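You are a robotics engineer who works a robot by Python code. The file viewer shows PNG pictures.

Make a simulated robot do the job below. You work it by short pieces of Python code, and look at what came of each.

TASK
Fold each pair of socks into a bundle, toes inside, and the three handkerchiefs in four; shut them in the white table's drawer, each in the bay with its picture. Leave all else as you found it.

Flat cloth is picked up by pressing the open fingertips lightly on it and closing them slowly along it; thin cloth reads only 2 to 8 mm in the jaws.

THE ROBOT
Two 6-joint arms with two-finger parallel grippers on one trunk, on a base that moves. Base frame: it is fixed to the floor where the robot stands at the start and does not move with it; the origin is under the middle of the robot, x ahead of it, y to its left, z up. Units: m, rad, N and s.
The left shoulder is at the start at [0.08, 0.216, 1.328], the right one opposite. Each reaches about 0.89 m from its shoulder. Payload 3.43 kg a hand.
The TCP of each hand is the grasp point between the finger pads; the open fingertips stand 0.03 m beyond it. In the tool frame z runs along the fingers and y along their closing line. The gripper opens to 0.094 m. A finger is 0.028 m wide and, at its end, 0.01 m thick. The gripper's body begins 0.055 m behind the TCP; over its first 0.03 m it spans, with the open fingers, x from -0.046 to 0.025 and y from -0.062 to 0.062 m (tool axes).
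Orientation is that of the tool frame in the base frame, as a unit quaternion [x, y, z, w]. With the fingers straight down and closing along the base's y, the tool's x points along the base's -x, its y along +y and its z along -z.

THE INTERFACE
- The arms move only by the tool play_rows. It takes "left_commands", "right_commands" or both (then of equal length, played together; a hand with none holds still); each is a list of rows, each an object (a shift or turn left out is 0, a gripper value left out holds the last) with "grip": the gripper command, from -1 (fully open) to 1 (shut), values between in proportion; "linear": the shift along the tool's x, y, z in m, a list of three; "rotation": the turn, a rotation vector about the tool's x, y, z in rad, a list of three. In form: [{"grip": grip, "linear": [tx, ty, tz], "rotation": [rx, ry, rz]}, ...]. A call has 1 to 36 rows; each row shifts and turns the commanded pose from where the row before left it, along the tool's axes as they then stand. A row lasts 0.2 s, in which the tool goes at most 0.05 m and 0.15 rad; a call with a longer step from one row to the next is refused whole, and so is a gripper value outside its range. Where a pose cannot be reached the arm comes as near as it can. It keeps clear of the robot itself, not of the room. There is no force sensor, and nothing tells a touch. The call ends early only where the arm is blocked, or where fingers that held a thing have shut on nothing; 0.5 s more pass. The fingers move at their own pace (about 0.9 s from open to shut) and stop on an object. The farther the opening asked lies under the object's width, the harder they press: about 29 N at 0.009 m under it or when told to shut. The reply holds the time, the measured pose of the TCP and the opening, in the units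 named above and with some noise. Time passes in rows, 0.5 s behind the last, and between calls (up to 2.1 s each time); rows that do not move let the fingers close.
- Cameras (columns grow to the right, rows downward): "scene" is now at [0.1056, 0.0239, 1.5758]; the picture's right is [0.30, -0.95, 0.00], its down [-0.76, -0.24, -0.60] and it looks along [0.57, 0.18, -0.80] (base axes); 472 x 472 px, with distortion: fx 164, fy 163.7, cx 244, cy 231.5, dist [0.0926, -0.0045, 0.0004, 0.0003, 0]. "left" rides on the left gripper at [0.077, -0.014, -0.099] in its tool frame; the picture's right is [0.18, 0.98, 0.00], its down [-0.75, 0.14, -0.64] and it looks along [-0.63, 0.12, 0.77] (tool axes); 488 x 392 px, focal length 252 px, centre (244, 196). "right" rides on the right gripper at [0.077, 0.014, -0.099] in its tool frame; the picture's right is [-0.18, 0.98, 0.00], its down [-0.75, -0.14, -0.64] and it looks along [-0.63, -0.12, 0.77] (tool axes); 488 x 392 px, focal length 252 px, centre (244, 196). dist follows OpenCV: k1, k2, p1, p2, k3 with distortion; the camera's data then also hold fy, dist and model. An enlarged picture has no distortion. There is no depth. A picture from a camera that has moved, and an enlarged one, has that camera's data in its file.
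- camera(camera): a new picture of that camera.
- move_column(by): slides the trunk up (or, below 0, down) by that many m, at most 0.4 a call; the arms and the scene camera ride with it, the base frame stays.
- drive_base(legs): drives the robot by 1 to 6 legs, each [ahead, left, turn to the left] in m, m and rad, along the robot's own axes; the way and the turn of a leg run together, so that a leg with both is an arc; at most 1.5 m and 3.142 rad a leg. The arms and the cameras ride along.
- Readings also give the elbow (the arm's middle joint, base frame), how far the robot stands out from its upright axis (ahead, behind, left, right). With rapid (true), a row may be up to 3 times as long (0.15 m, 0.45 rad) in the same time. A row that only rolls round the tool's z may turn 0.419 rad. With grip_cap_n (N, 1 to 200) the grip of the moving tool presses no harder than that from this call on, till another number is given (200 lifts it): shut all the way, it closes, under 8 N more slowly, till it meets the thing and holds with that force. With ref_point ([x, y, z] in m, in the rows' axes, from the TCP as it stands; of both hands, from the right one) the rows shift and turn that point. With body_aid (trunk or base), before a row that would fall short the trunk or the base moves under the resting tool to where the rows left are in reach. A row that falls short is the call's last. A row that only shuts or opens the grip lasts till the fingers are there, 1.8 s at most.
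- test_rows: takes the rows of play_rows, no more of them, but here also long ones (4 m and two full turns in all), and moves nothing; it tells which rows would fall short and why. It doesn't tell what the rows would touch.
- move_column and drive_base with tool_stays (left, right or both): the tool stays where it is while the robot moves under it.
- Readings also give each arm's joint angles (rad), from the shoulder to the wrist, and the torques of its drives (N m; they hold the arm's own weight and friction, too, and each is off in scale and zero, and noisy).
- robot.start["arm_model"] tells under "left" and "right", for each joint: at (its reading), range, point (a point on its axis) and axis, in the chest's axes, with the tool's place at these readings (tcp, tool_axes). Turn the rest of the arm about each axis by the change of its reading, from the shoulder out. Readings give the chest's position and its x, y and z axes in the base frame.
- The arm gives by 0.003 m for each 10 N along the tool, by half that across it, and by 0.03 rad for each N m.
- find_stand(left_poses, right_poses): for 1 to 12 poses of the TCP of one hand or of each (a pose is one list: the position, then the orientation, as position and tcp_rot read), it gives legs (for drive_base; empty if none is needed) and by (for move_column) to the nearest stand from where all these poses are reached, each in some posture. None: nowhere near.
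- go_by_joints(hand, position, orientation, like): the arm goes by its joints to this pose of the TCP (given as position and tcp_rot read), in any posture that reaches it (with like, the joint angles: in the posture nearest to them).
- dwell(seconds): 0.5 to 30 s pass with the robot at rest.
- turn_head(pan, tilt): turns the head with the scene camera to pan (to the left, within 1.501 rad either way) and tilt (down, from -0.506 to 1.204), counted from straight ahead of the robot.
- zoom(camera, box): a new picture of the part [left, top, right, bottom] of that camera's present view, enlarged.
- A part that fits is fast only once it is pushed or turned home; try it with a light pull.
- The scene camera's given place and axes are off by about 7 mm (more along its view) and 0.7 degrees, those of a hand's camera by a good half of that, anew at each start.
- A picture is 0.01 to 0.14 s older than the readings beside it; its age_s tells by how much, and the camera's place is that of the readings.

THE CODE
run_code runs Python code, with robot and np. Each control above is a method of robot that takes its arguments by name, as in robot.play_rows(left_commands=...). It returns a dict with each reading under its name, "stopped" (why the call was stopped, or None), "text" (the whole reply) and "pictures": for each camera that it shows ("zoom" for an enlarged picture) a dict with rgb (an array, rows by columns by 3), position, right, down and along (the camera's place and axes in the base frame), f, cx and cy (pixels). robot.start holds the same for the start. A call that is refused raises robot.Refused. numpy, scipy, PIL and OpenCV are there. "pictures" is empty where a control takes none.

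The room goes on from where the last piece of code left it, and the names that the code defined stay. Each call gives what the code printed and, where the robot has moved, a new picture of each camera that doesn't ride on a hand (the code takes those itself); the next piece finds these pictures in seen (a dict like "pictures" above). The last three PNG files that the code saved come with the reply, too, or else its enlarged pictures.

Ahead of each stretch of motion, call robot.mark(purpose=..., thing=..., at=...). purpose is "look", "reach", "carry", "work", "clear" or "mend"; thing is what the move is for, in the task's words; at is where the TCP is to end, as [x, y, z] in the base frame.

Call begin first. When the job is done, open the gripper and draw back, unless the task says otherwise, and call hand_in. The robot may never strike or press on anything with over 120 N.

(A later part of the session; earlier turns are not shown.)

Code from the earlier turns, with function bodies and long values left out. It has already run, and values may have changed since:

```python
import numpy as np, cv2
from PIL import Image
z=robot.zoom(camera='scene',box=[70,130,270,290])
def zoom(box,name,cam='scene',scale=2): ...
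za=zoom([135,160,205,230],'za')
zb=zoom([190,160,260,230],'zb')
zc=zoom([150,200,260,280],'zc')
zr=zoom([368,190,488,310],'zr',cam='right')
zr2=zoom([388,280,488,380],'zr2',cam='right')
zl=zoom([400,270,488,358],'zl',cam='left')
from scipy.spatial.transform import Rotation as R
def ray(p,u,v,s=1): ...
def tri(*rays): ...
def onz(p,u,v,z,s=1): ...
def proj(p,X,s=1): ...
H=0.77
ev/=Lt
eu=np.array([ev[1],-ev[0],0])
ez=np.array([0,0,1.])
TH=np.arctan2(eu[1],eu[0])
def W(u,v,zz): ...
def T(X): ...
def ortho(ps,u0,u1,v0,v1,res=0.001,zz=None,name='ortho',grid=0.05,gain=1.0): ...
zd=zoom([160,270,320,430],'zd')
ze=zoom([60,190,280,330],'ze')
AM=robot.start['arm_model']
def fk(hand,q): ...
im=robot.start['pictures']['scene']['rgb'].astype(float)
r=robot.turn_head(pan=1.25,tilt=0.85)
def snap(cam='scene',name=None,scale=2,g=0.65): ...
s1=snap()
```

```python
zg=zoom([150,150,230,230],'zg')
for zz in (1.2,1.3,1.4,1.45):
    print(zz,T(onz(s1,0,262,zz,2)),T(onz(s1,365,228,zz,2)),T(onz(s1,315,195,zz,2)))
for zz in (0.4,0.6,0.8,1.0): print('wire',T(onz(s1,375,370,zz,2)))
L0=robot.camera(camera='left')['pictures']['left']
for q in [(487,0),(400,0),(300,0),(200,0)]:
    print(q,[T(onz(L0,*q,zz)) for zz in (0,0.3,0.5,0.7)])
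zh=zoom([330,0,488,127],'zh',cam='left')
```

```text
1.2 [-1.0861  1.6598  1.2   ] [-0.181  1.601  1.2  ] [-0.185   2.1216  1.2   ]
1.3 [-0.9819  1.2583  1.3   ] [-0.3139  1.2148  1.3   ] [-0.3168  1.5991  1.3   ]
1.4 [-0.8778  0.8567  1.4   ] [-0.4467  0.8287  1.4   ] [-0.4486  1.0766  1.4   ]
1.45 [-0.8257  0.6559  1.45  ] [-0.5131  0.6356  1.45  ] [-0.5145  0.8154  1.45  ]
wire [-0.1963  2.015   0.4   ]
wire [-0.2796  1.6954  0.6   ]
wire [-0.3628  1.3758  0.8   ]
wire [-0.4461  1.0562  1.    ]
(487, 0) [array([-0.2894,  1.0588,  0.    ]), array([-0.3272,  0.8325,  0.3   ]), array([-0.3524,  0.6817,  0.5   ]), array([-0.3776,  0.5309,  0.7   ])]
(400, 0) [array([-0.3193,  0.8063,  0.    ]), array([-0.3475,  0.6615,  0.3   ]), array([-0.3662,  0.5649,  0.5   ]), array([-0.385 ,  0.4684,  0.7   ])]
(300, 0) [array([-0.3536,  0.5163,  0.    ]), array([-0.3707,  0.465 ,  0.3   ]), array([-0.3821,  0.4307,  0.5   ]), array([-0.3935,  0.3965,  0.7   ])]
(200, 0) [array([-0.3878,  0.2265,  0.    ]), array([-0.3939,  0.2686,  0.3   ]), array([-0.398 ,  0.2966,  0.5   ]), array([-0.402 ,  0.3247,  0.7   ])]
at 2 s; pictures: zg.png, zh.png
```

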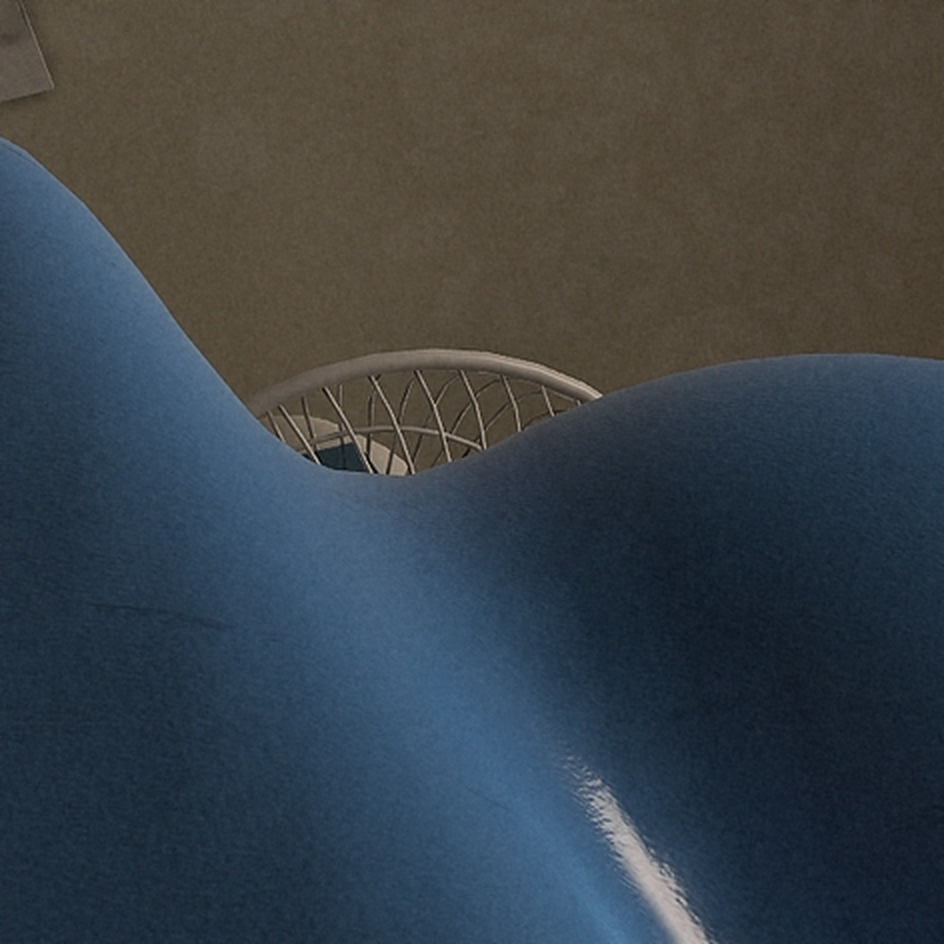

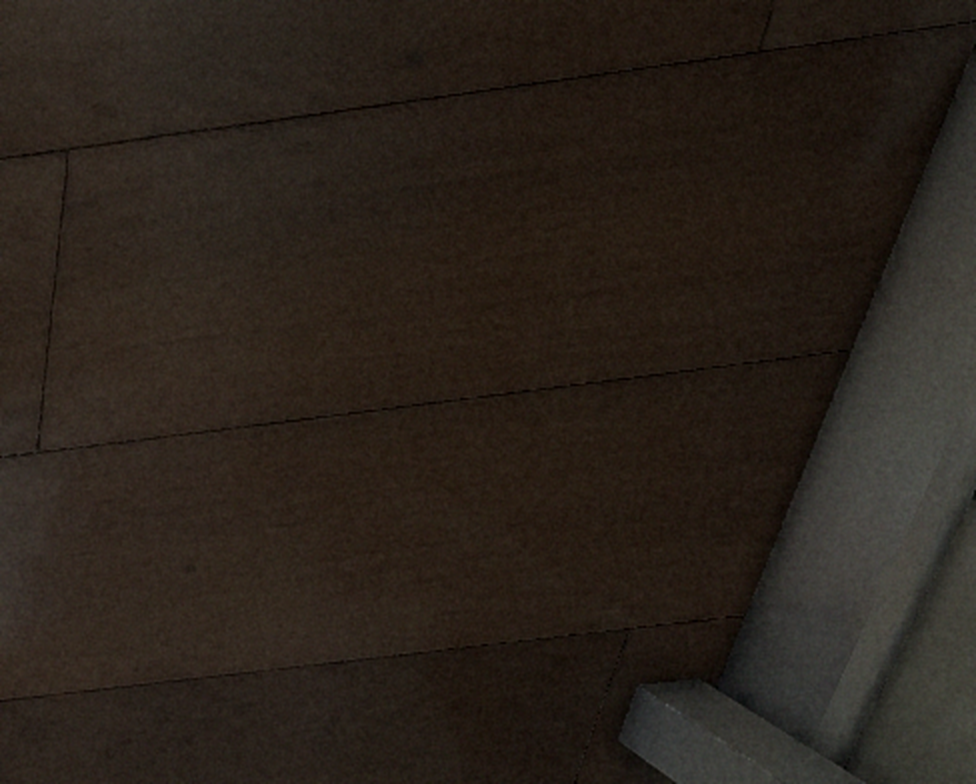

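```python
from scipy.spatial.transform import Slerp
from scipy.interpolate import CubicSpline, PchipInterpolator
D=np.pi/180
R0=R.from_matrix(np.diag([-1.,1,-1]))
def ori(yaw=0,tilt=0,tdir=0):
    d=np.cos(tdir*D)*eu+np.sin(tdir*D)*ev
    return R.from_rotvec(np.cross(-ez,d)*tilt*D)*R.from_rotvec(ez*(TH+yaw*D))*R0
ST={k:v for k,v in r.items()}
CMD={}
def sync(r=None,hands=('left','right')):
    r=r or ST
    for h in hands: CMD[h]=(np.array(r[h+'_position'],float),R.from_quat(r[h+'_tcp_rot']))
sync()
def upd(r):
    for k,v in r.items(): ST[k]=v
    return r
def chest(): return np.array(ST['chest position']),np.array(ST['chest axes']).T
L1=np.hypot(0.037,0.3624); L2=np.hypot(0.037,0.3176); A1=np.arctan2(0.037,0.3624); A2=np.arctan2(0.037,0.3176)
def ik(hand,pos,rot,cp=None,cR=None):
    if cp is None: cp,cR=chest()
    sg=1 if hand=='left' else -1
    Rm=cR.T@rot.as_matrix(); w=cR.T@(np.array(pos)-cp)-0.205*Rm[:,2]-np.array([0.08,sg*0.2156,0])
    az=np.arctan2(w[1],w[0]); rr=np.hypot(w[0],w[1]); d=np.linalg.norm(w)
    c=np.clip((d*d-L1*L1-L2*L2)/(2*L1*L2),-1,1); e=np.arccos(c)
    a=np.arctan2(rr,-w[2])-np.arctan2(L2*np.sin(e),L1+L2*np.cos(e))
    q2=a-A1; q4=e+A1+A2
    Rf=(R.from_rotvec([0,0,az])*R.from_rotvec([0,-(q2+q4),0])).as_matrix()
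    M=Rf.T@Rm@np.diag([-1.,1,-1])
    al,be,ga=R.from_matrix(M).as_euler('ZYZ')
    el=cp+cR@(np.array([0.08,sg*0.2156,0])+L1*np.array([np.sin(a)*np.cos(az),np.sin(a)*np.sin(az),-np.cos(a)]))
    return dict(q=np.array([sg*az,q2,0,q4,al,-be,ga]),d=d,elbow=el)
for h in ('left','right'): print(ik(h,*CMD[h]),ST[h+'_joint angles'])
print(AM['right']['axis'])
def rows_for(h,poses):
    p,Rr=CMD[h]; rows=[]
    for ps in poses:
        q,Q=np.array(ps[0],float),ps[1]
        row={'linear':[float(x) for x in Rr.inv().apply(q-p)],'rotation':[float(x) for x in (Rr.inv()*Q).as_rotvec()]}
        if len(ps)>2 and ps[2] is not None: row['grip']=float(np.clip(ps[2],-1,1))
        rows.append(row); p,Rr=q,Q
    return rows
def gw(w): return 1-2*w/0.094
def path(h,wps,n=None,v=0.04,w=0.13,start=None,ease=True,grip=None):
    """smooth path through waypoints [(pos,rot)], returns per-row poses"""
    s=start or CMD[h]
    P=np.array([s[0]]+[x[0] for x in wps],float); Q=R.concatenate([s[1]]+[x[1] for x in wps])
    dl=np.linalg.norm(np.diff(P,axis=0),axis=1); da=np.array([(Q[i].inv()*Q[i+1]).magnitude() for i in range(len(P)-1)])
    c=np.maximum(np.maximum(dl/v,da/w),1e-3); t=np.r_[0,np.cumsum(c)]
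    f=PchipInterpolator(t,T(P)) if len(P)>2 else (lambda x: T(P[0])+np.outer(x/t[-1],T(P[1])-T(P[0])))
    sl=Slerp(t,Q); N=n or max(1,int(np.ceil(t[-1]+(1 if ease and t[-1]>1.5 else 0))))
    while True:
        wt=np.ones(N)
        if ease and N>=3: wt[0]=wt[-1]=0.5
        tt=np.clip(np.cumsum(wt)/wt.sum()*t[-1],0,t[-1])
        PP=np.array([W(*x) for x in f(tt)]); QQ=sl(tt)
        ml=np.linalg.norm(np.diff(np.vstack([P[0],PP]),axis=0),axis=1).max()
        qq=R.concatenate([s[1]]+[QQ[i] for i in range(N)]); ma=max((qq[i].inv()*qq[i+1]).magnitude() for i in range(N))
        if (ml<=0.0495 and ma<=0.148) or n: break
        N+=1
    out=[[PP[i],QQ[i],None] for i in range(N)]
    if grip is not None: out[0][2]=grip
    return out
def both(wl,wr,gl=None,gr=None,**k):
    n=max(len(path('left',wl,**k)),len(path('right',wr,**k)))
    return path('left',wl,n=n,grip=gl,**k),path('right',wr,n=n,grip=gr,**k)
def report():
    for h in ('left','right'):
        pm=np.array(ST[h+'_position']); er=(CMD[h][1].inv()*R.from_quat(ST[h+'_tcp_rot'])).magnitude()
        print(h,'T',T(pm),'err mm',np.round((T(pm)-T(CMD[h][0]))*1000,1),'rot %.3f'%er,'w',ST[h+'_width'],'q',ST[h+'_joint angles'],'tq',ST[h+'_joint torques'])
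    cp,cR=chest(); print('t',ST['time'],'chest',T(cp),'hd %.3f'%(np.arctan2(cR[1,0],cR[0,0])-TH),'stopped',ST['stopped'])
def test(left=None,right=None):
    n=max(len(left or []),len(right or [])); kw={}
    for h,ps in (('left',left),('right',right)):
        if ps:
            ps=list(ps)+[[ps[-1][0],ps[-1][1],None]]*(n-len(ps))
            if n>36: ps=[ps[i] for i in np.linspace(0,n-1,36).round().astype(int)]
            kw[h+'_commands']=rows_for(h,ps)
    t=robot.test_rows(**kw); print('TEST:',t['text']); return t
def play(left=None,right=None,quiet=False,**opt):
    n=max(len(left or []),len(right or [])); PS={}
    for h,ps in (('left',left),('right',right)):
        if ps: PS[h]=list(ps)+[[ps[-1][0],ps[-1][1],None]]*(n-len(ps))
    for i in range(0,n,36):
        kw={h+'_commands':rows_for(h,ps[i:i+36]) for h,ps in PS.items()}
        r=upd(robot.play_rows(**kw,**opt))
        for h,ps in PS.items(): x=ps[i:i+36][-1]; CMD[h]=(np.array(x[0],float),x[1])
        if r['stopped']:
            print('STOPPED',r['text']); report(); sync(); raise RuntimeError('stopped')
    if not quiet: report()
    return r
pl=path('left',[(np.array([0.42,0.27,0.87]),ori(90))])
print(len(pl)); test(left=pl); print(ik('left',pl[-1][0],pl[-1][1]))
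```

```text
{'q': array([ 0.6241, -0.0979,  0.    ,  2.0152, -0.    , -1.9171, -0.6221]), 'd': np.float64(0.42729551296421764), 'elbow': array([0.0813, 0.2165, 0.9637])} [0.625, -0.098, 0.0, 2.016, 0.0, -1.916, -0.623]
{'q': array([-0.7694,  0.2177,  0.    ,  1.7703, -0.    , -1.988 , -0.7694]), 'd': np.float64(0.48905425105681694), 'elbow': array([ 0.1624, -0.1359,  0.9821])} [-0.77, 0.218, 0.0, 1.77, 0.0, -1.988, 0.77]
[[0.0002, 0.0001, -1.0], [0.6957, -0.7184, 0.0], [0.0, 0.0, 0.0], [0.6957, -0.7184, 0.0], [0.6567, 0.636, 0.4053], [0.6957, -0.7183, -0.0001], [-0.0003, -0.0001, -1.0]]
16
TEST: left hand would fall short: row 15 (row 15: joint 5 at its end (1 is at the shoulder); short by 0.011 m and 0.122 rad; the last pose is in reach with the trunk moved by 0.05 m; with body_aid the robot looks for a place from which the rows are in reach)
{'q': array([ 0.1585,  0.0178,  0.    ,  2.016 , -0.0001, -2.0337,  1.7157]), 'd': np.float64(0.4270908318812767), 'elbow': array([0.1231, 0.2225, 0.9663])}
at 2 s; pictures: scene
```

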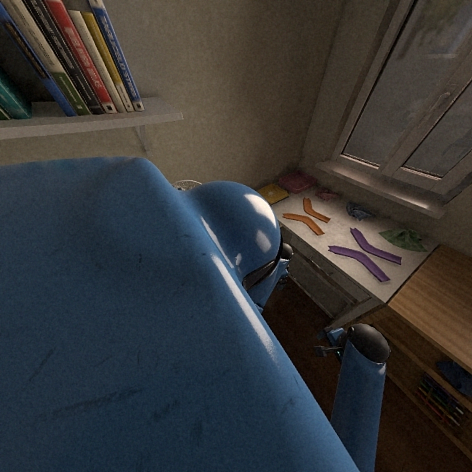

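```python
pl,pr=both([(np.array([0.45,0.27,0.865]),ori(90,15,0))],[(np.array([0.46,-0.16,0.875]),ori(0,15,0))])
test(pl,pr)
robot.mark(purpose='reach',thing="drawer handle",at=[0.45,0.27,0.865])
play(pl,pr)
upd(robot.turn_head(pan=0.0,tilt=0.95))
s2=snap(); l2=snap('left')
print(ST['stands out'])
```

```text
TEST: every row is in reach
left T [-0.256  0.19   0.865] err mm [ 0.1 -0.7  0. ] rot 0.006 w 0.094 q [0.115, -0.056, 0.0, 2.056, -0.054, -1.738, 1.745] tq [-0.42, 7.74, -0.07, 6.38, -0.01, 0.34, 0.01]
right T [-0.3754 -0.2232  0.8747] err mm [-0.4 -0.5 -0.3] rot 0.006 w 0.094 q [-0.119, -0.017, 0.0, 2.049, 0.047, -1.775, -0.164] tq [-0.61, 5.97, -0.29, 5.41, -0.08, 0.39, 0.11]
t 5.3 chest [-0.766   0.0674  1.328 ] hd -0.303 stopped None
[0.52, 0.33, 0.31, 0.3]
at 7 s; pictures: scene, scene.png, left.png
```

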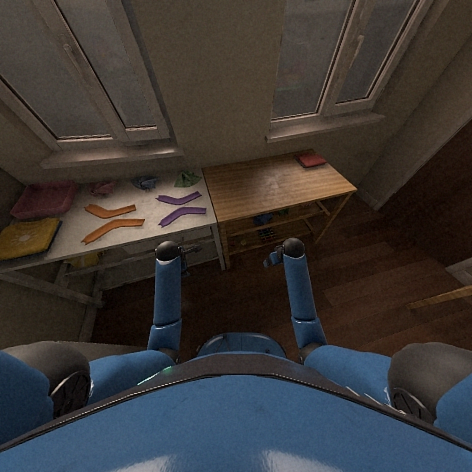

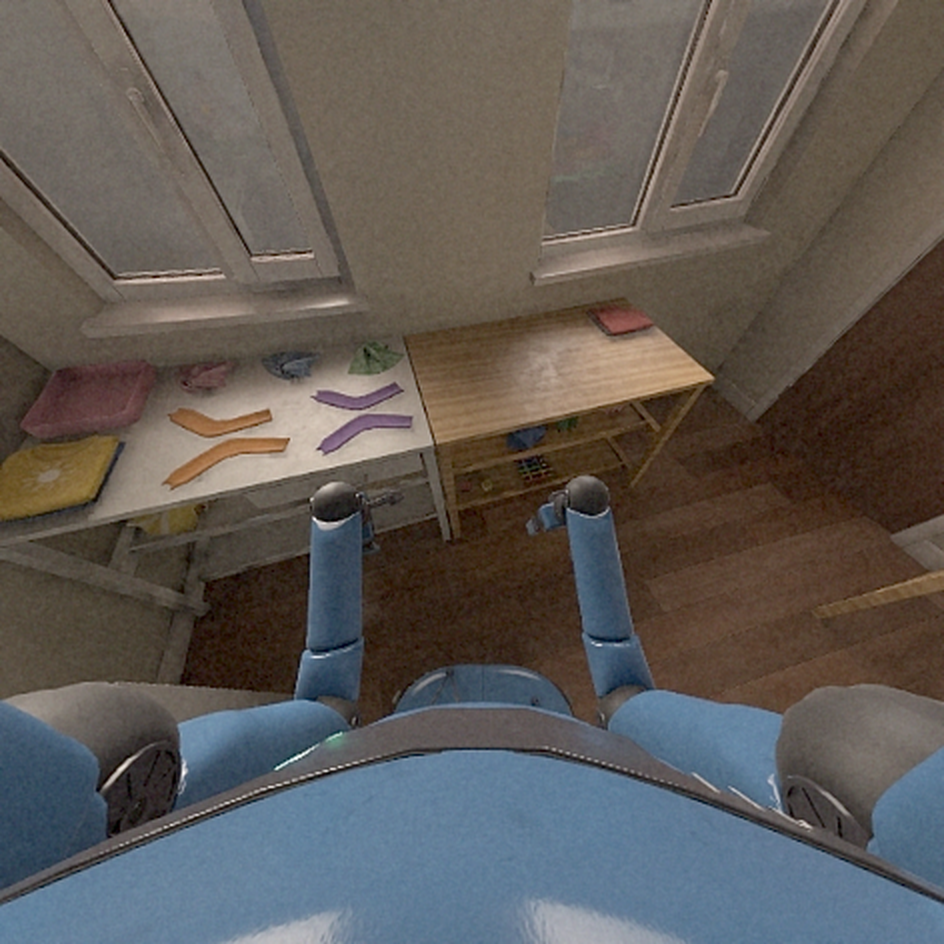

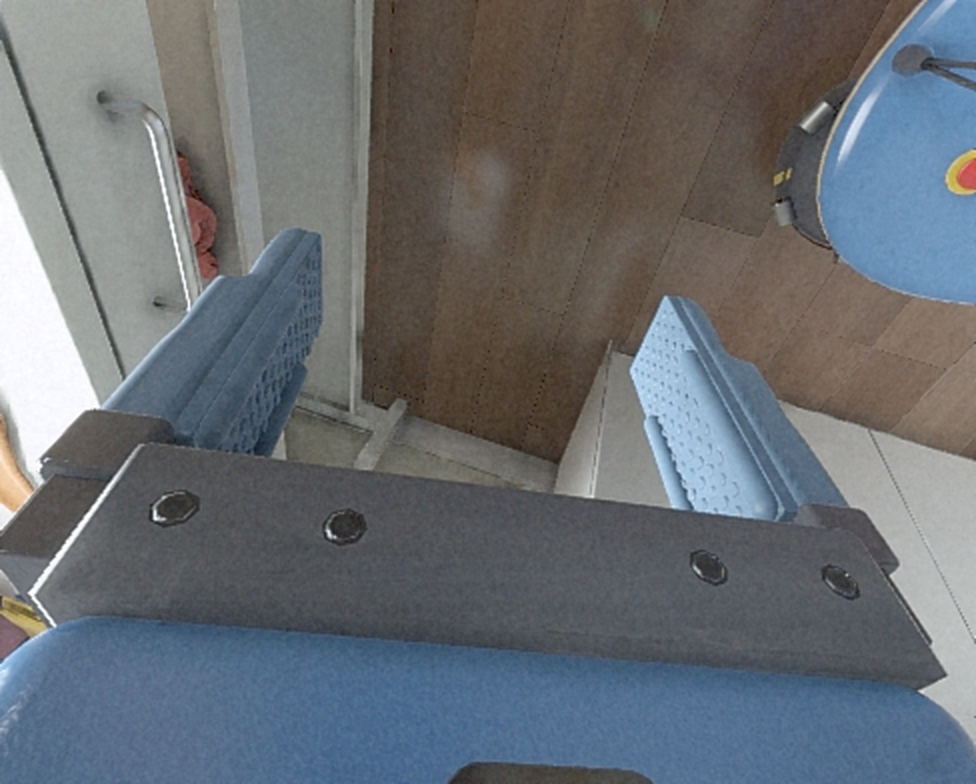

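```python
print('cabinet floor',[T(onz(l2,*q,0,2)) for q in [(610,345),(556,462),(785,402),(970,460)]])
print('base',[[onz(l2,*q,zz,2) for zz in (0.05,0.25,0.35)] for q in [(775,190),(820,200),(900,290),(965,172)]])
print('right leg',T(onz(s2,815,612,0,2)))
print('table floor rail',T(onz(l2,370,100,0.1,2)),T(onz(l2,400,402,0,2)))
zi=zoom([20,30,160,170],'zi',cam='left')
zj=zoom([0,120,140,232],'zj',cam='left')
```

```text
cabinet floor [array([-0.3897,  0.6761,  0.    ]), array([-0.3765,  1.0626, -0.    ]), array([-0.7716,  0.6834,  0.    ]), array([-1.15  ,  0.6856,  0.    ])]
base [[array([0.1597, 0.2858, 0.05  ]), array([0.2258, 0.2653, 0.25  ]), array([0.2589, 0.2551, 0.35  ])], [array([0.095 , 0.2625, 0.05  ]), array([0.1753, 0.2471, 0.25  ]), array([0.2154, 0.2394, 0.35  ])], [array([-0.1149,  0.2988,  0.05  ]), array([0.0113, 0.2755, 0.25  ]), array([0.0744, 0.2638, 0.35  ])], [array([-0.0293,  0.1365,  0.05  ]), array([0.0782, 0.1486, 0.25  ]), array([0.1319, 0.1547, 0.35  ])]]
right leg [-0.7264 -1.3727  0.    ]
table floor rail [0.1353 0.311  0.1   ] [0.0686 1.0332 0.    ]
at 7 s; pictures: zi.png, zj.png
```

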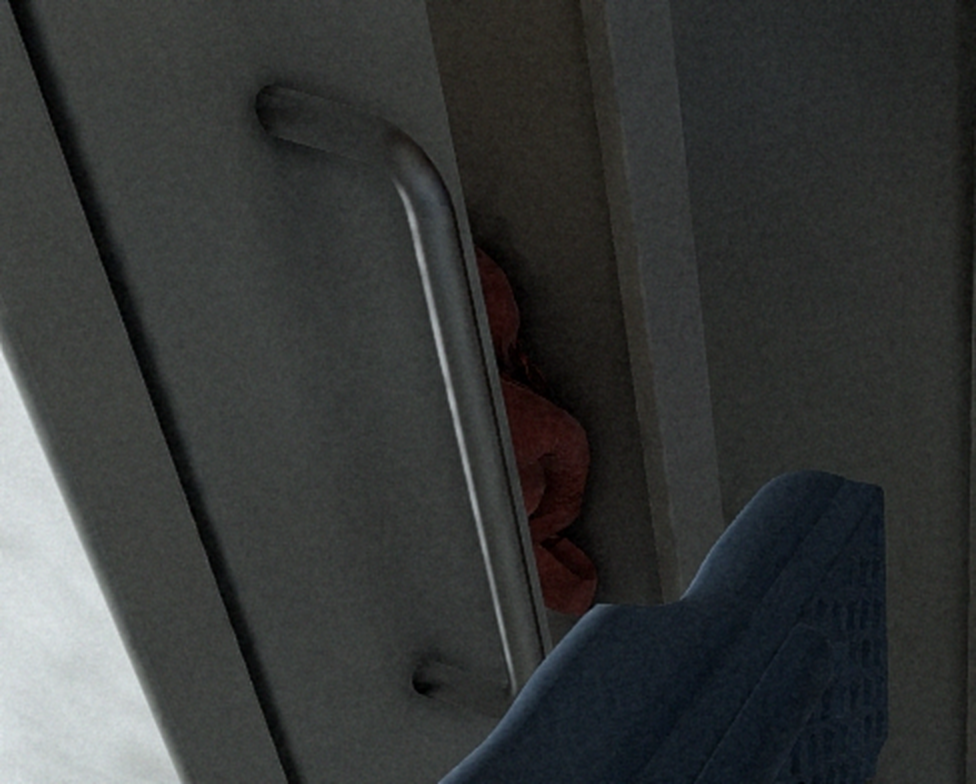

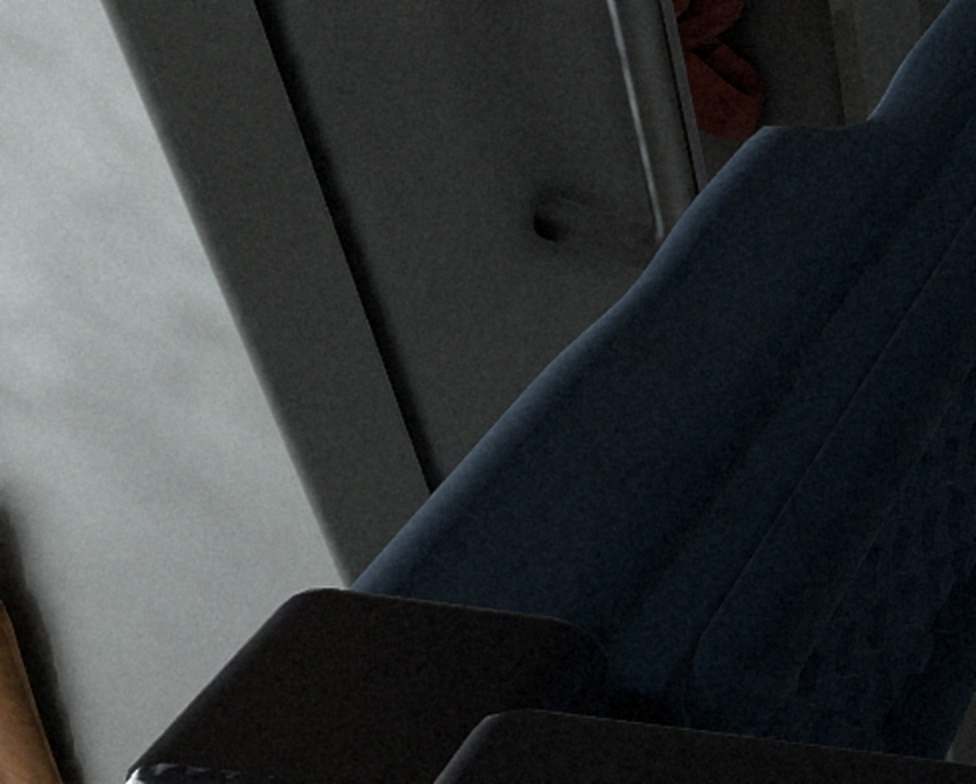

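```python
from scipy.optimize import least_squares
CAL={c:np.zeros(6) for c in ('scene','left','right')}
def camname(p): return p['cam']
def corr(p,cal=None):
    cal=CAL[p['cam']] if cal is None else cal
    raw=p.get('raw',p)
    M=np.stack([raw['right'],raw['down'],raw['along']],1)
    M=R.from_matrix(M).as_matrix()
    q=dict(raw); q['raw']=raw; q['position']=np.array(raw['position'])+M@cal[3:]
    M2=M@R.from_rotvec(cal[:3]).as_matrix(); q['right'],q['down'],q['along']=M2[:,0],M2[:,1],M2[:,2]
    return q
z1=z['pictures']['zoom']
for p_ in (z1,za,zb,zc,zd,ze,s1,s2): p_['cam']='scene'
for p_ in (zr,zr2): p_['cam']='right'
for p_ in (zl,zi,zj,l2,L0): p_['cam']='left'
def zoom(box,name=None,cam='scene',scale=2,g=0.7):
    p=robot.zoom(camera=cam,box=[int(round(x)) for x in box])['pictures']['zoom']; p['cam']=cam
    if name:
        im=Image.fromarray((255*(p['rgb']/255.)**g).astype(np.uint8))
        if scale!=1: im=im.resize((im.width*scale,im.height*scale),Image.LANCZOS)
        im.save(name+'.png')
    return corr(p)
def snap(cam='scene',name=None,scale=2,g=0.7,save=True):
    p=robot.camera(camera=cam)['pictures'][cam]; p['cam']=cam
    if save:
        im=(255*(p['rgb']/255.)**g).astype(np.uint8)
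        Image.fromarray(im).resize((im.shape[1]*scale,im.shape[0]*scale),Image.LANCZOS).save((name or cam)+'.png')
    return corr(p)
OBS=[]  # (pic,u,v,scale,id,sigma px in that scale)
ONTAB={} # id -> height over the table
def ba(verbose=True):
    ids=sorted(set(o[4] for o in OBS)); X0=[]
    for i in ids:
        rs=[ray(corr(o[0]),o[1],o[2],o[3]) for o in OBS if o[4]==i]
        if i in ONTAB: o,d=rs[0]; X0.append(o+d*(H-o[2])/d[2])
        else: X0.append(tri(*rs)[0])
    cams=['scene','left','right']
    sig=np.r_[[0.7*D/1.4]*3,0.004,0.004,0.007,([0.4*D/1.4]*3+[0.0025,0.0025,0.004])*2]
    def res(x):
        out=[x[:18]/sig]; P=x[19:].reshape(-1,3)
        for o in OBS:
            k=cams.index(o[0]['cam']); q=corr(o[0],x[6*k:6*k+6]); X=P[ids.index(o[4])]
            s=np.hypot(o[5],0.0005*q['f']*o[3]/np.linalg.norm(X-q['position']))
            out.append((proj(q,X,o[3])[0]-[o[1],o[2]])/s)
        out.append([(P[ids.index(i)][2]-x[18]-h[0])/h[1] for i,h in ONTAB.items() if i in ids]); out.append([(x[18]-HP[0])/HP[1]])
        return np.concatenate(out)
    s=least_squares(res,np.r_[np.concatenate([CAL[c] for c in cams]),H,np.ravel(X0)],loss='soft_l1',f_scale=2,x_scale=0.005)
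    cov=np.linalg.pinv(s.jac.T@s.jac); sd=np.sqrt(np.diag(cov))
    for k,c in enumerate(cams): CAL[c]=s.x[6*k:6*k+6]
    PT={i:s.x[19+3*k:22+3*k] for k,i in enumerate(ids)}
    if verbose:
        for c in cams: print(c,'deg',CAL[c][:3]/D,'mm',CAL[c][3:]*1000)
        print('H',s.x[18],'+-',sd[18],'cost',s.cost,'n',len(OBS))
        if verbose is True:
            for k,i in enumerate(ids): print(i,T(PT[i]),'+-',sd[19+3*k:22+3*k])
    return PT,s.x[18]
HP=(0.77,0.02)
OBS+=[(zi,272,111,2,'hr',4),(zr,708,363,2,'hr',4),(zc,586,403,2,'hr',3),(zi,429,677,2,'hl',4),(zc,405,403,2,'hl',3),(zl,922,580,2,'otoe',3),(za,132,801,2,'otoe',2)]
ONTAB['otoe']=(0.005,0.003)
PT,Hh=ba()
ci=corr(zi)
for q in [(432,230),(470,400),(520,640)]: print('bar',T(onz(ci,*q,PT['hr'][2],2)))
for q in [(0,340),(185,780)]: print('edge',T(onz(ci,*q,Hh,2)))
for q in [(15,0),(295,780),(428,0),(545,640)]:
    o,d=ray(ci,*q,2); t=(T(PT['hr'])[0]-T(o)[0])/(d@eu); print('front',T(o+t*d))
```

```text
scene deg [ 0.9216  0.4825 -0.0356] mm [ 1.8564 -2.1591 -1.4004]
left deg [-0.067   0.0127  0.1055] mm [0.2008 0.6749 2.56  ]
right deg [ 0.0441  0.1368 -0.062 ] mm [ 0.8455 -0.543  -1.4847]
H 0.7571962833682009 +- 0.0077037120225654865 cost 3.2129912249548145 n 7
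hl [0.0351 0.3613 0.682 ] +- [0.008  0.0094 0.0089]
hr [0.0351 0.2184 0.6832] +- [0.0134 0.0086 0.0121]
otoe [0.0755 0.69   0.7619] +- [0.0096 0.0121 0.0072]
bar [0.0003 0.2341 0.6832]
bar [-0.0001  0.2722  0.6832]
bar [0.0005 0.3376 0.6832]
edge [0.0328 0.2476 0.7572]
edge [0.0325 0.3496 0.7572]
front [0.0351 0.1946 0.7299]
front [0.0351 0.3676 0.7296]
front [0.0351 0.2011 0.6335]
front [0.0351 0.371  0.6376]
at 7 s; pictures: none, as the robot has not moved
```

```python
def stand(u,v,zc=1.328): return W(u,v,zc),R.from_rotvec([0,0,TH]).as_matrix()
for (u,v,zc_) in [(-0.60,0.10,1.328),(-0.60,0.17,1.328),(-0.62,0.25,1.328)]:
  for tilt in (45,55):
    print(u,v,zc_,tilt)
    for pull in (0,0.1,0.2,0.3):
        Q=ori(90,tilt,0); pos=W(0.0-pull,0.29,0.683)-0.012*Q.apply([0,0,1])
        s=ik('left',pos,Q,*stand(u,v,zc_)); print('  ',pull,s['q'],round(s['d'],3),T(s['elbow']))
```

```text
-0.6 0.1 1.328 45
   0 [-0.0697  0.1138  0.      1.1346 -0.1097 -0.4667  1.7182] 0.614 [-0.4423  0.3102  0.9721]
   0.1 [-0.0957 -0.1709  0.      1.4453 -0.1426 -0.4956  1.7643] 0.56 [-0.545   0.318   0.9646]
   0.2 [-0.1525 -0.4254  0.      1.6373 -0.2524 -0.4447  1.9078] 0.52 [-0.6345  0.3332  0.9826]
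   0.3 [-0.3672 -0.656   0.      1.738  -0.6793 -0.416   2.4725] 0.497 [-0.6989  0.3844  1.0182]
-0.6 0.1 1.328 55
   0 [-0.0747  0.0858  0.      1.0674 -0.3067 -0.2038  1.9144] 0.623 [-0.4523  0.3105  0.9701]
   0.1 [-0.1053 -0.1965  0.      1.3668 -0.388  -0.2296  2.0101] 0.575 [-0.5543  0.3192  0.9653]
   0.2 [-0.1781 -0.4422  0.      1.5418 -0.7856 -0.2066  2.4486] 0.54 [-0.6397  0.3371  0.9846]
   0.3 [-0.5448 -0.6546  0.      1.6227 -1.395  -0.4458 -3.0015] 0.523 [-0.6836  0.4147  1.018 ]
-0.6 0.17 1.328 45
   0 [-0.2551  0.15    0.      1.0879 -0.3816 -0.4997  2.0918] 0.621 [-0.4322  0.3627  0.9752]
   0.1 [-0.3444 -0.1294  0.      1.4063 -0.4582 -0.57    2.2127] 0.567 [-0.5295  0.389   0.9639]
   0.2 [-0.5211 -0.3668  0.      1.6004 -0.6486 -0.6221  2.5085] 0.528 [-0.6028  0.4331  0.9764]
   0.3 [-0.9626 -0.5513  0.      1.7015 -0.8792 -0.8532  3.0352] 0.505 [-0.6105  0.5155  0.9999]
-0.6 0.17 1.328 55
   0 [-0.2724  0.1247  0.      1.0178 -0.8486 -0.2981  2.5558] 0.63 [-0.4412  0.3636  0.973 ]
   0.1 [-0.3759 -0.152   0.      1.3265 -0.9073 -0.3916  2.6622] 0.582 [-0.537   0.3923  0.9642]
   0.2 [-0.5917 -0.3781  0.      1.504  -1.1129 -0.5345  2.9894] 0.548 [-0.6025  0.441   0.9775]
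   0.3 [-1.1547 -0.5345  0.      1.5856 -1.1521 -0.9616 -2.8882] 0.531 [-0.5818  0.5253  0.9973]
-0.62 0.25 1.328 45
   0 [-0.4264  0.3126  0.      0.857  -0.6319 -0.518   2.448 ] 0.65 [-0.4065  0.4049  0.9945]
   0.1 [-0.5498  0.0191  0.      1.2492 -0.6408 -0.6662  2.51  ] 0.595 [-0.5025  0.4427  0.9664]
   0.2 [-0.7552 -0.2016  0.      1.4728 -0.7467 -0.7945  2.7334] 0.554 [-0.5665  0.4905  0.9655]
   0.3 [-1.1128 -0.3574  0.      1.5941 -0.8427 -1.0154  3.0669] 0.529 [-0.5807  0.5482  0.9756]
-0.62 0.25 1.328 55
   0 [-0.4514  0.2979  0.      0.7721 -1.1752 -0.3976  2.9875] 0.658 [-0.4125  0.4038  0.9924]
   0.1 [-0.59    0.002   0.      1.1671 -1.0493 -0.5535  2.9143] 0.609 [-0.5086  0.4446  0.9657]
   0.2 [-0.8249 -0.2083  0.      1.3771 -1.0946 -0.7437  3.0859] 0.573 [-0.5663  0.494   0.9658]
   0.3 [-1.2301 -0.3417  0.      1.4801 -1.0866 -1.06   -2.9463] 0.553 [-0.5689  0.5472  0.9741]
at 7 s; pictures: none, as the robot has not moved
```

```python
def base_T():
    cp,cR=chest(); t=T(cp); return t[0],t[1],np.arctan2(cR[1,0],cR[0,0])-TH
def drive_to(u,v,hd=0.0,arc=True,**k):
    u0,v0,h0=base_T(); d=np.array([u-u0,v-v0]); c,s=np.cos(h0),np.sin(h0); d=np.array([c*d[0]+s*d[1],-s*d[0]+c*d[1]]); w=hd-h0
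    if arc and abs(w)>1e-3:
        V=np.array([[np.sin(w),-(1-np.cos(w))],[1-np.cos(w),np.sin(w)]])/w; d=np.linalg.solve(V,d)
    r=upd(robot.drive_base(legs=[[float(d[0]),float(d[1]),float(w)]],**k)); sync(); report(); return r
robot.mark(purpose='reach',thing="drawer handle",at=list(W(-0.075,0.32,0.865)))
r=drive_to(-0.585,0.105,0.0)
s3=snap(); l3=snap('left')
```

```text
left T [-0.1362  0.3742  0.8662] err mm [0. 0. 0.] rot 0.000 w 0.094 q [0.117, -0.054, 0.0, 2.056, -0.051, -1.744, 1.744] tq [-1.04, 7.26, -0.07, 6.83, -0.18, 0.36, 0.08]
right T [-0.1264 -0.0556  0.8752] err mm [0. 0. 0.] rot 0.000 w 0.094 q [-0.12, -0.017, 0.0, 2.049, 0.045, -1.775, -0.162] tq [-0.1, 6.16, -0.04, 5.52, 0.09, 0.51, 0.01]
t 9.3 chest [-0.5865  0.1038  1.328 ] hd 0.001 stopped None
at 9 s; pictures: scene, scene.png, left.png
```

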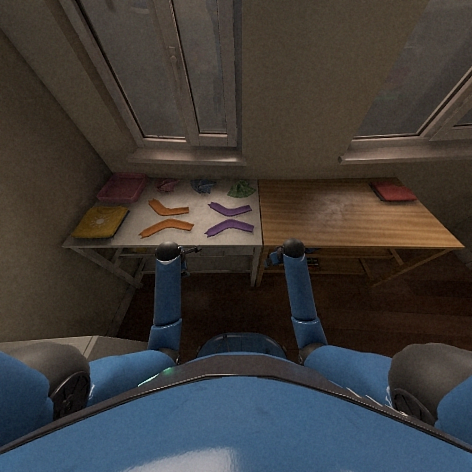

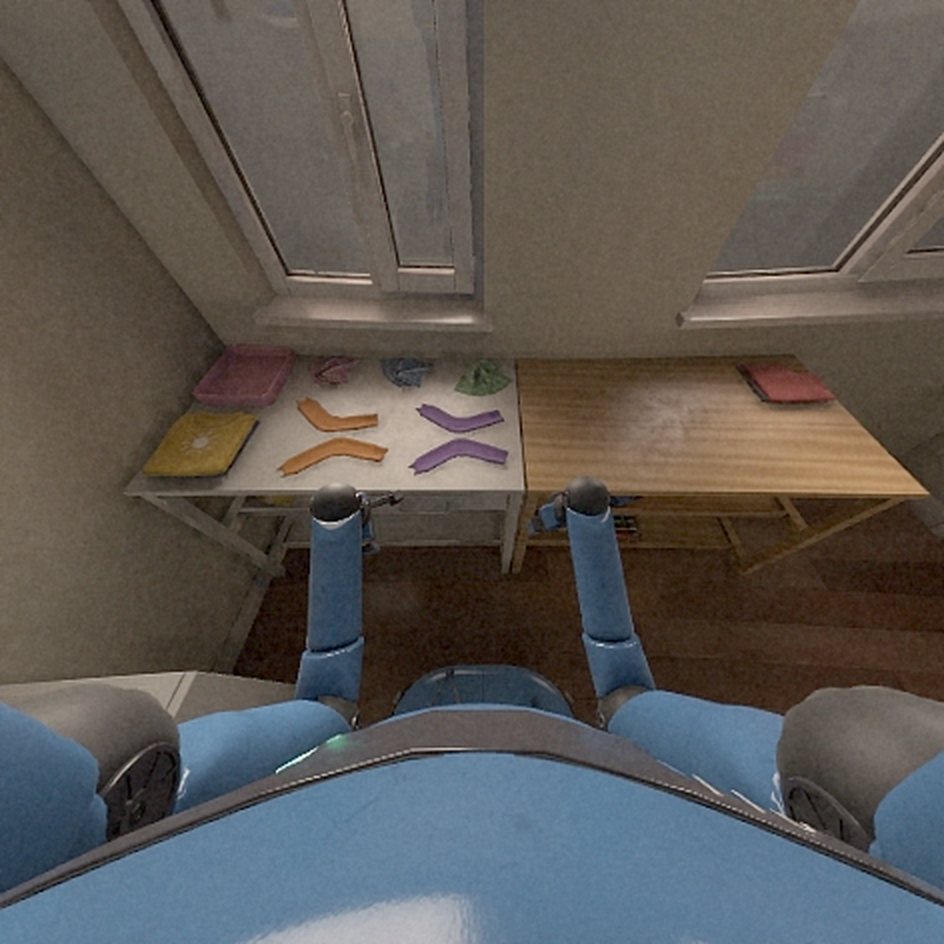

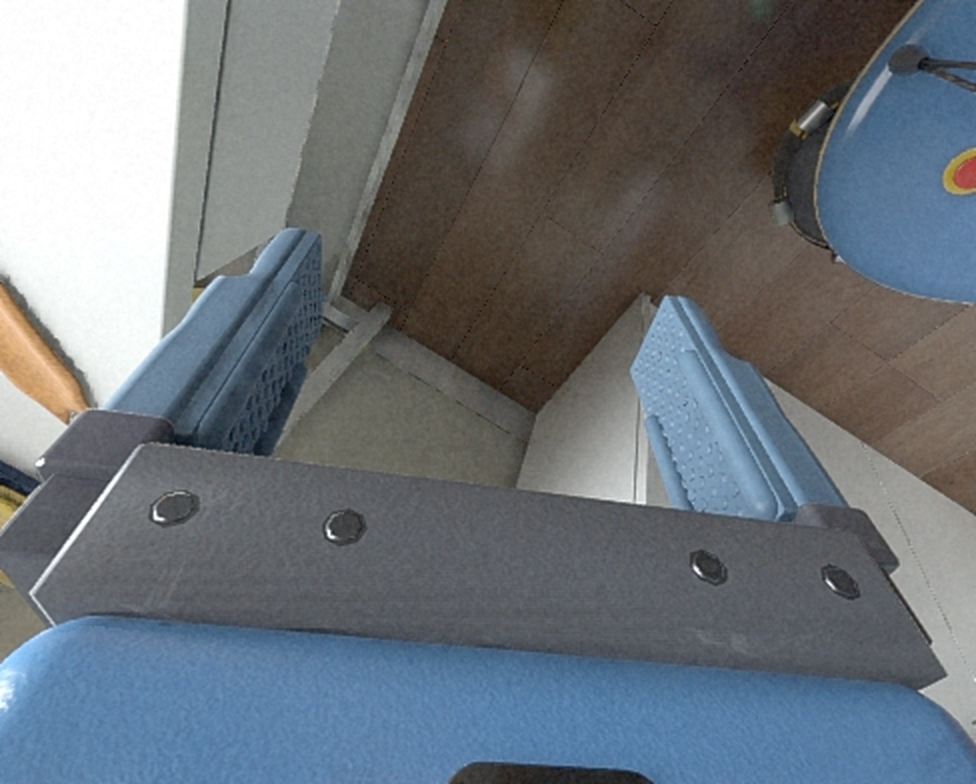

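```python
zk=zoom([195,170,270,245],'zk'); zm=zoom([130,170,205,245],'zm')
Qh=ori(90,45,0); az=Qh.apply([0,0,1])
pre=W(0.0,0.29,0.683)-0.07*az
pl=path('left',[(pre,Qh)],grip=gw(0.03))
robot.mark(purpose='reach',thing="drawer handle",at=list(pre))
play(pl)
l4=snap('left')
```

```text
left T [-0.0492  0.2901  0.7322] err mm [ 0.3  0.1 -0.3] rot 0.004 w 0.0304 q [-0.096, -0.089, 0.0, 1.503, -0.108, -0.634, 1.728] tq [-1.07, 7.13, -0.08, 7.4, -0.06, 0.87, 0.08]
right T [-0.1251 -0.055   0.8747] err mm [ 1.3  0.5 -0.5] rot 0.002 w 0.094 q [-0.12, -0.017, 0.0, 2.049, 0.045, -1.775, -0.162] tq [0.13, 6.36, -0.21, 5.07, 0.02, 0.43, 0.06]
t 10.9 chest [-0.5846  0.1048  1.328 ] hd 0.001 stopped None
at 11 s; pictures: scene, zk.png, zm.png, left.png
```

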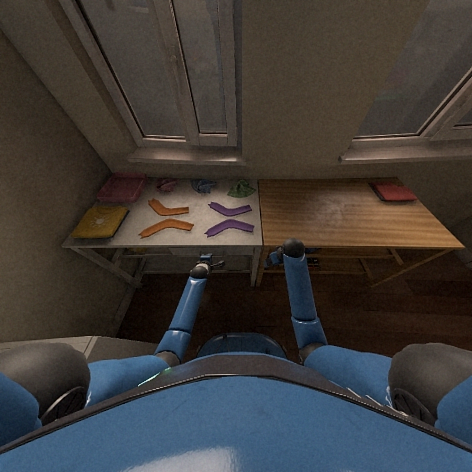

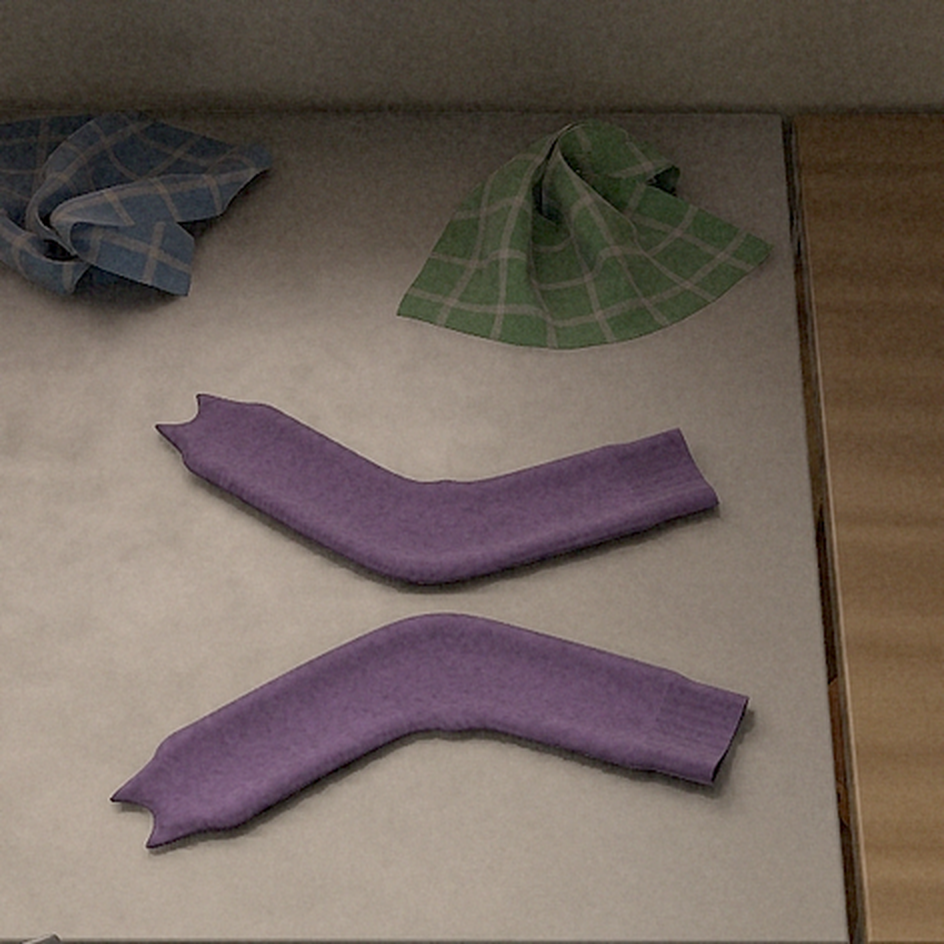

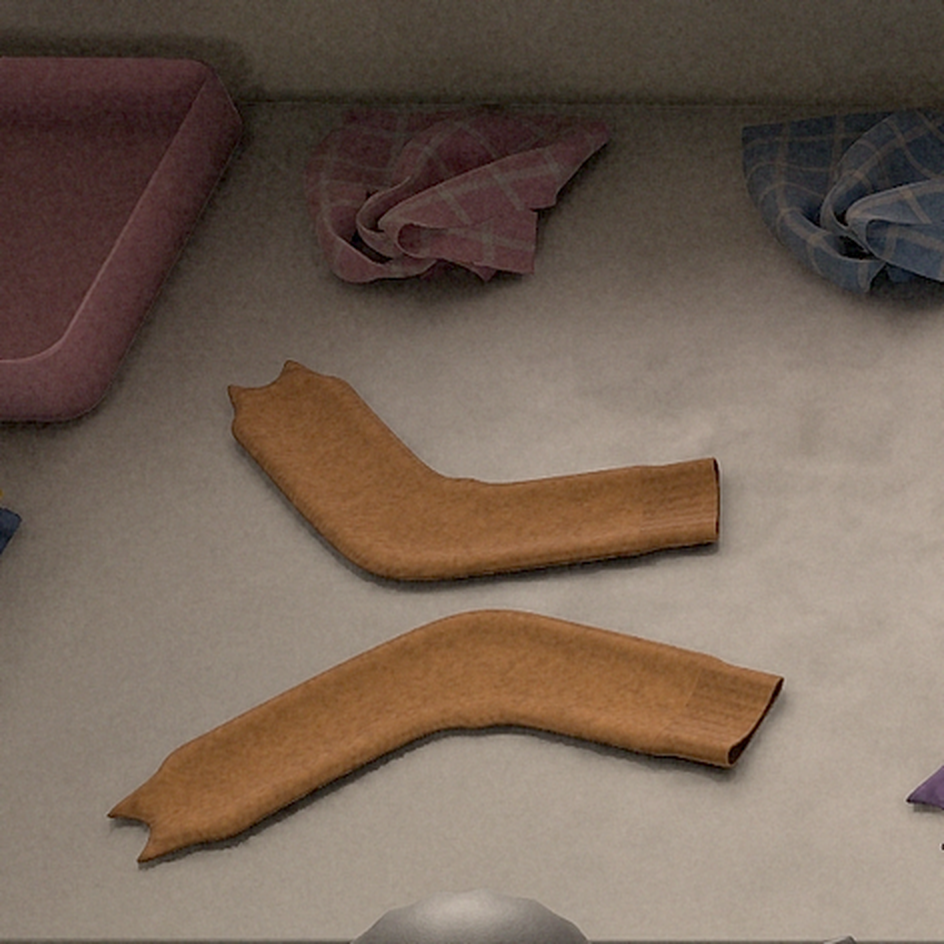

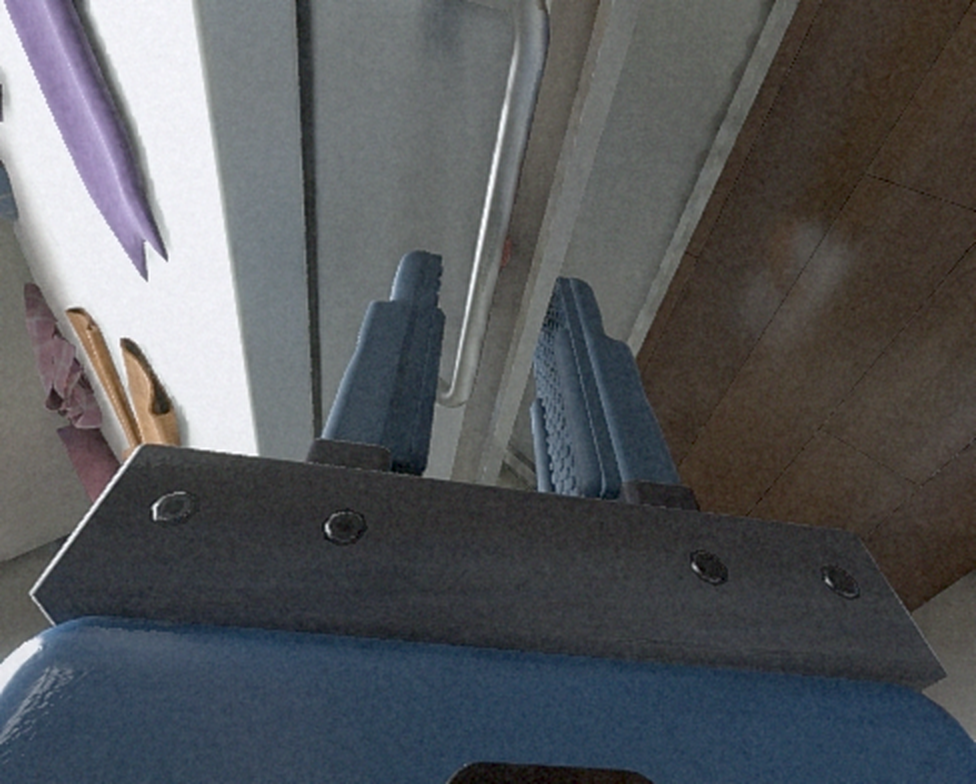

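```python
zn=zoom([20,100,130,188],'zn',cam='left',g=1.2)
zo=zoom([130,0,380,201],'zo',cam='left')
zp=zoom([180,225,250,295],'zp')
```

```text
at 11 s; pictures: zn.png, zo.png, zp.png
```

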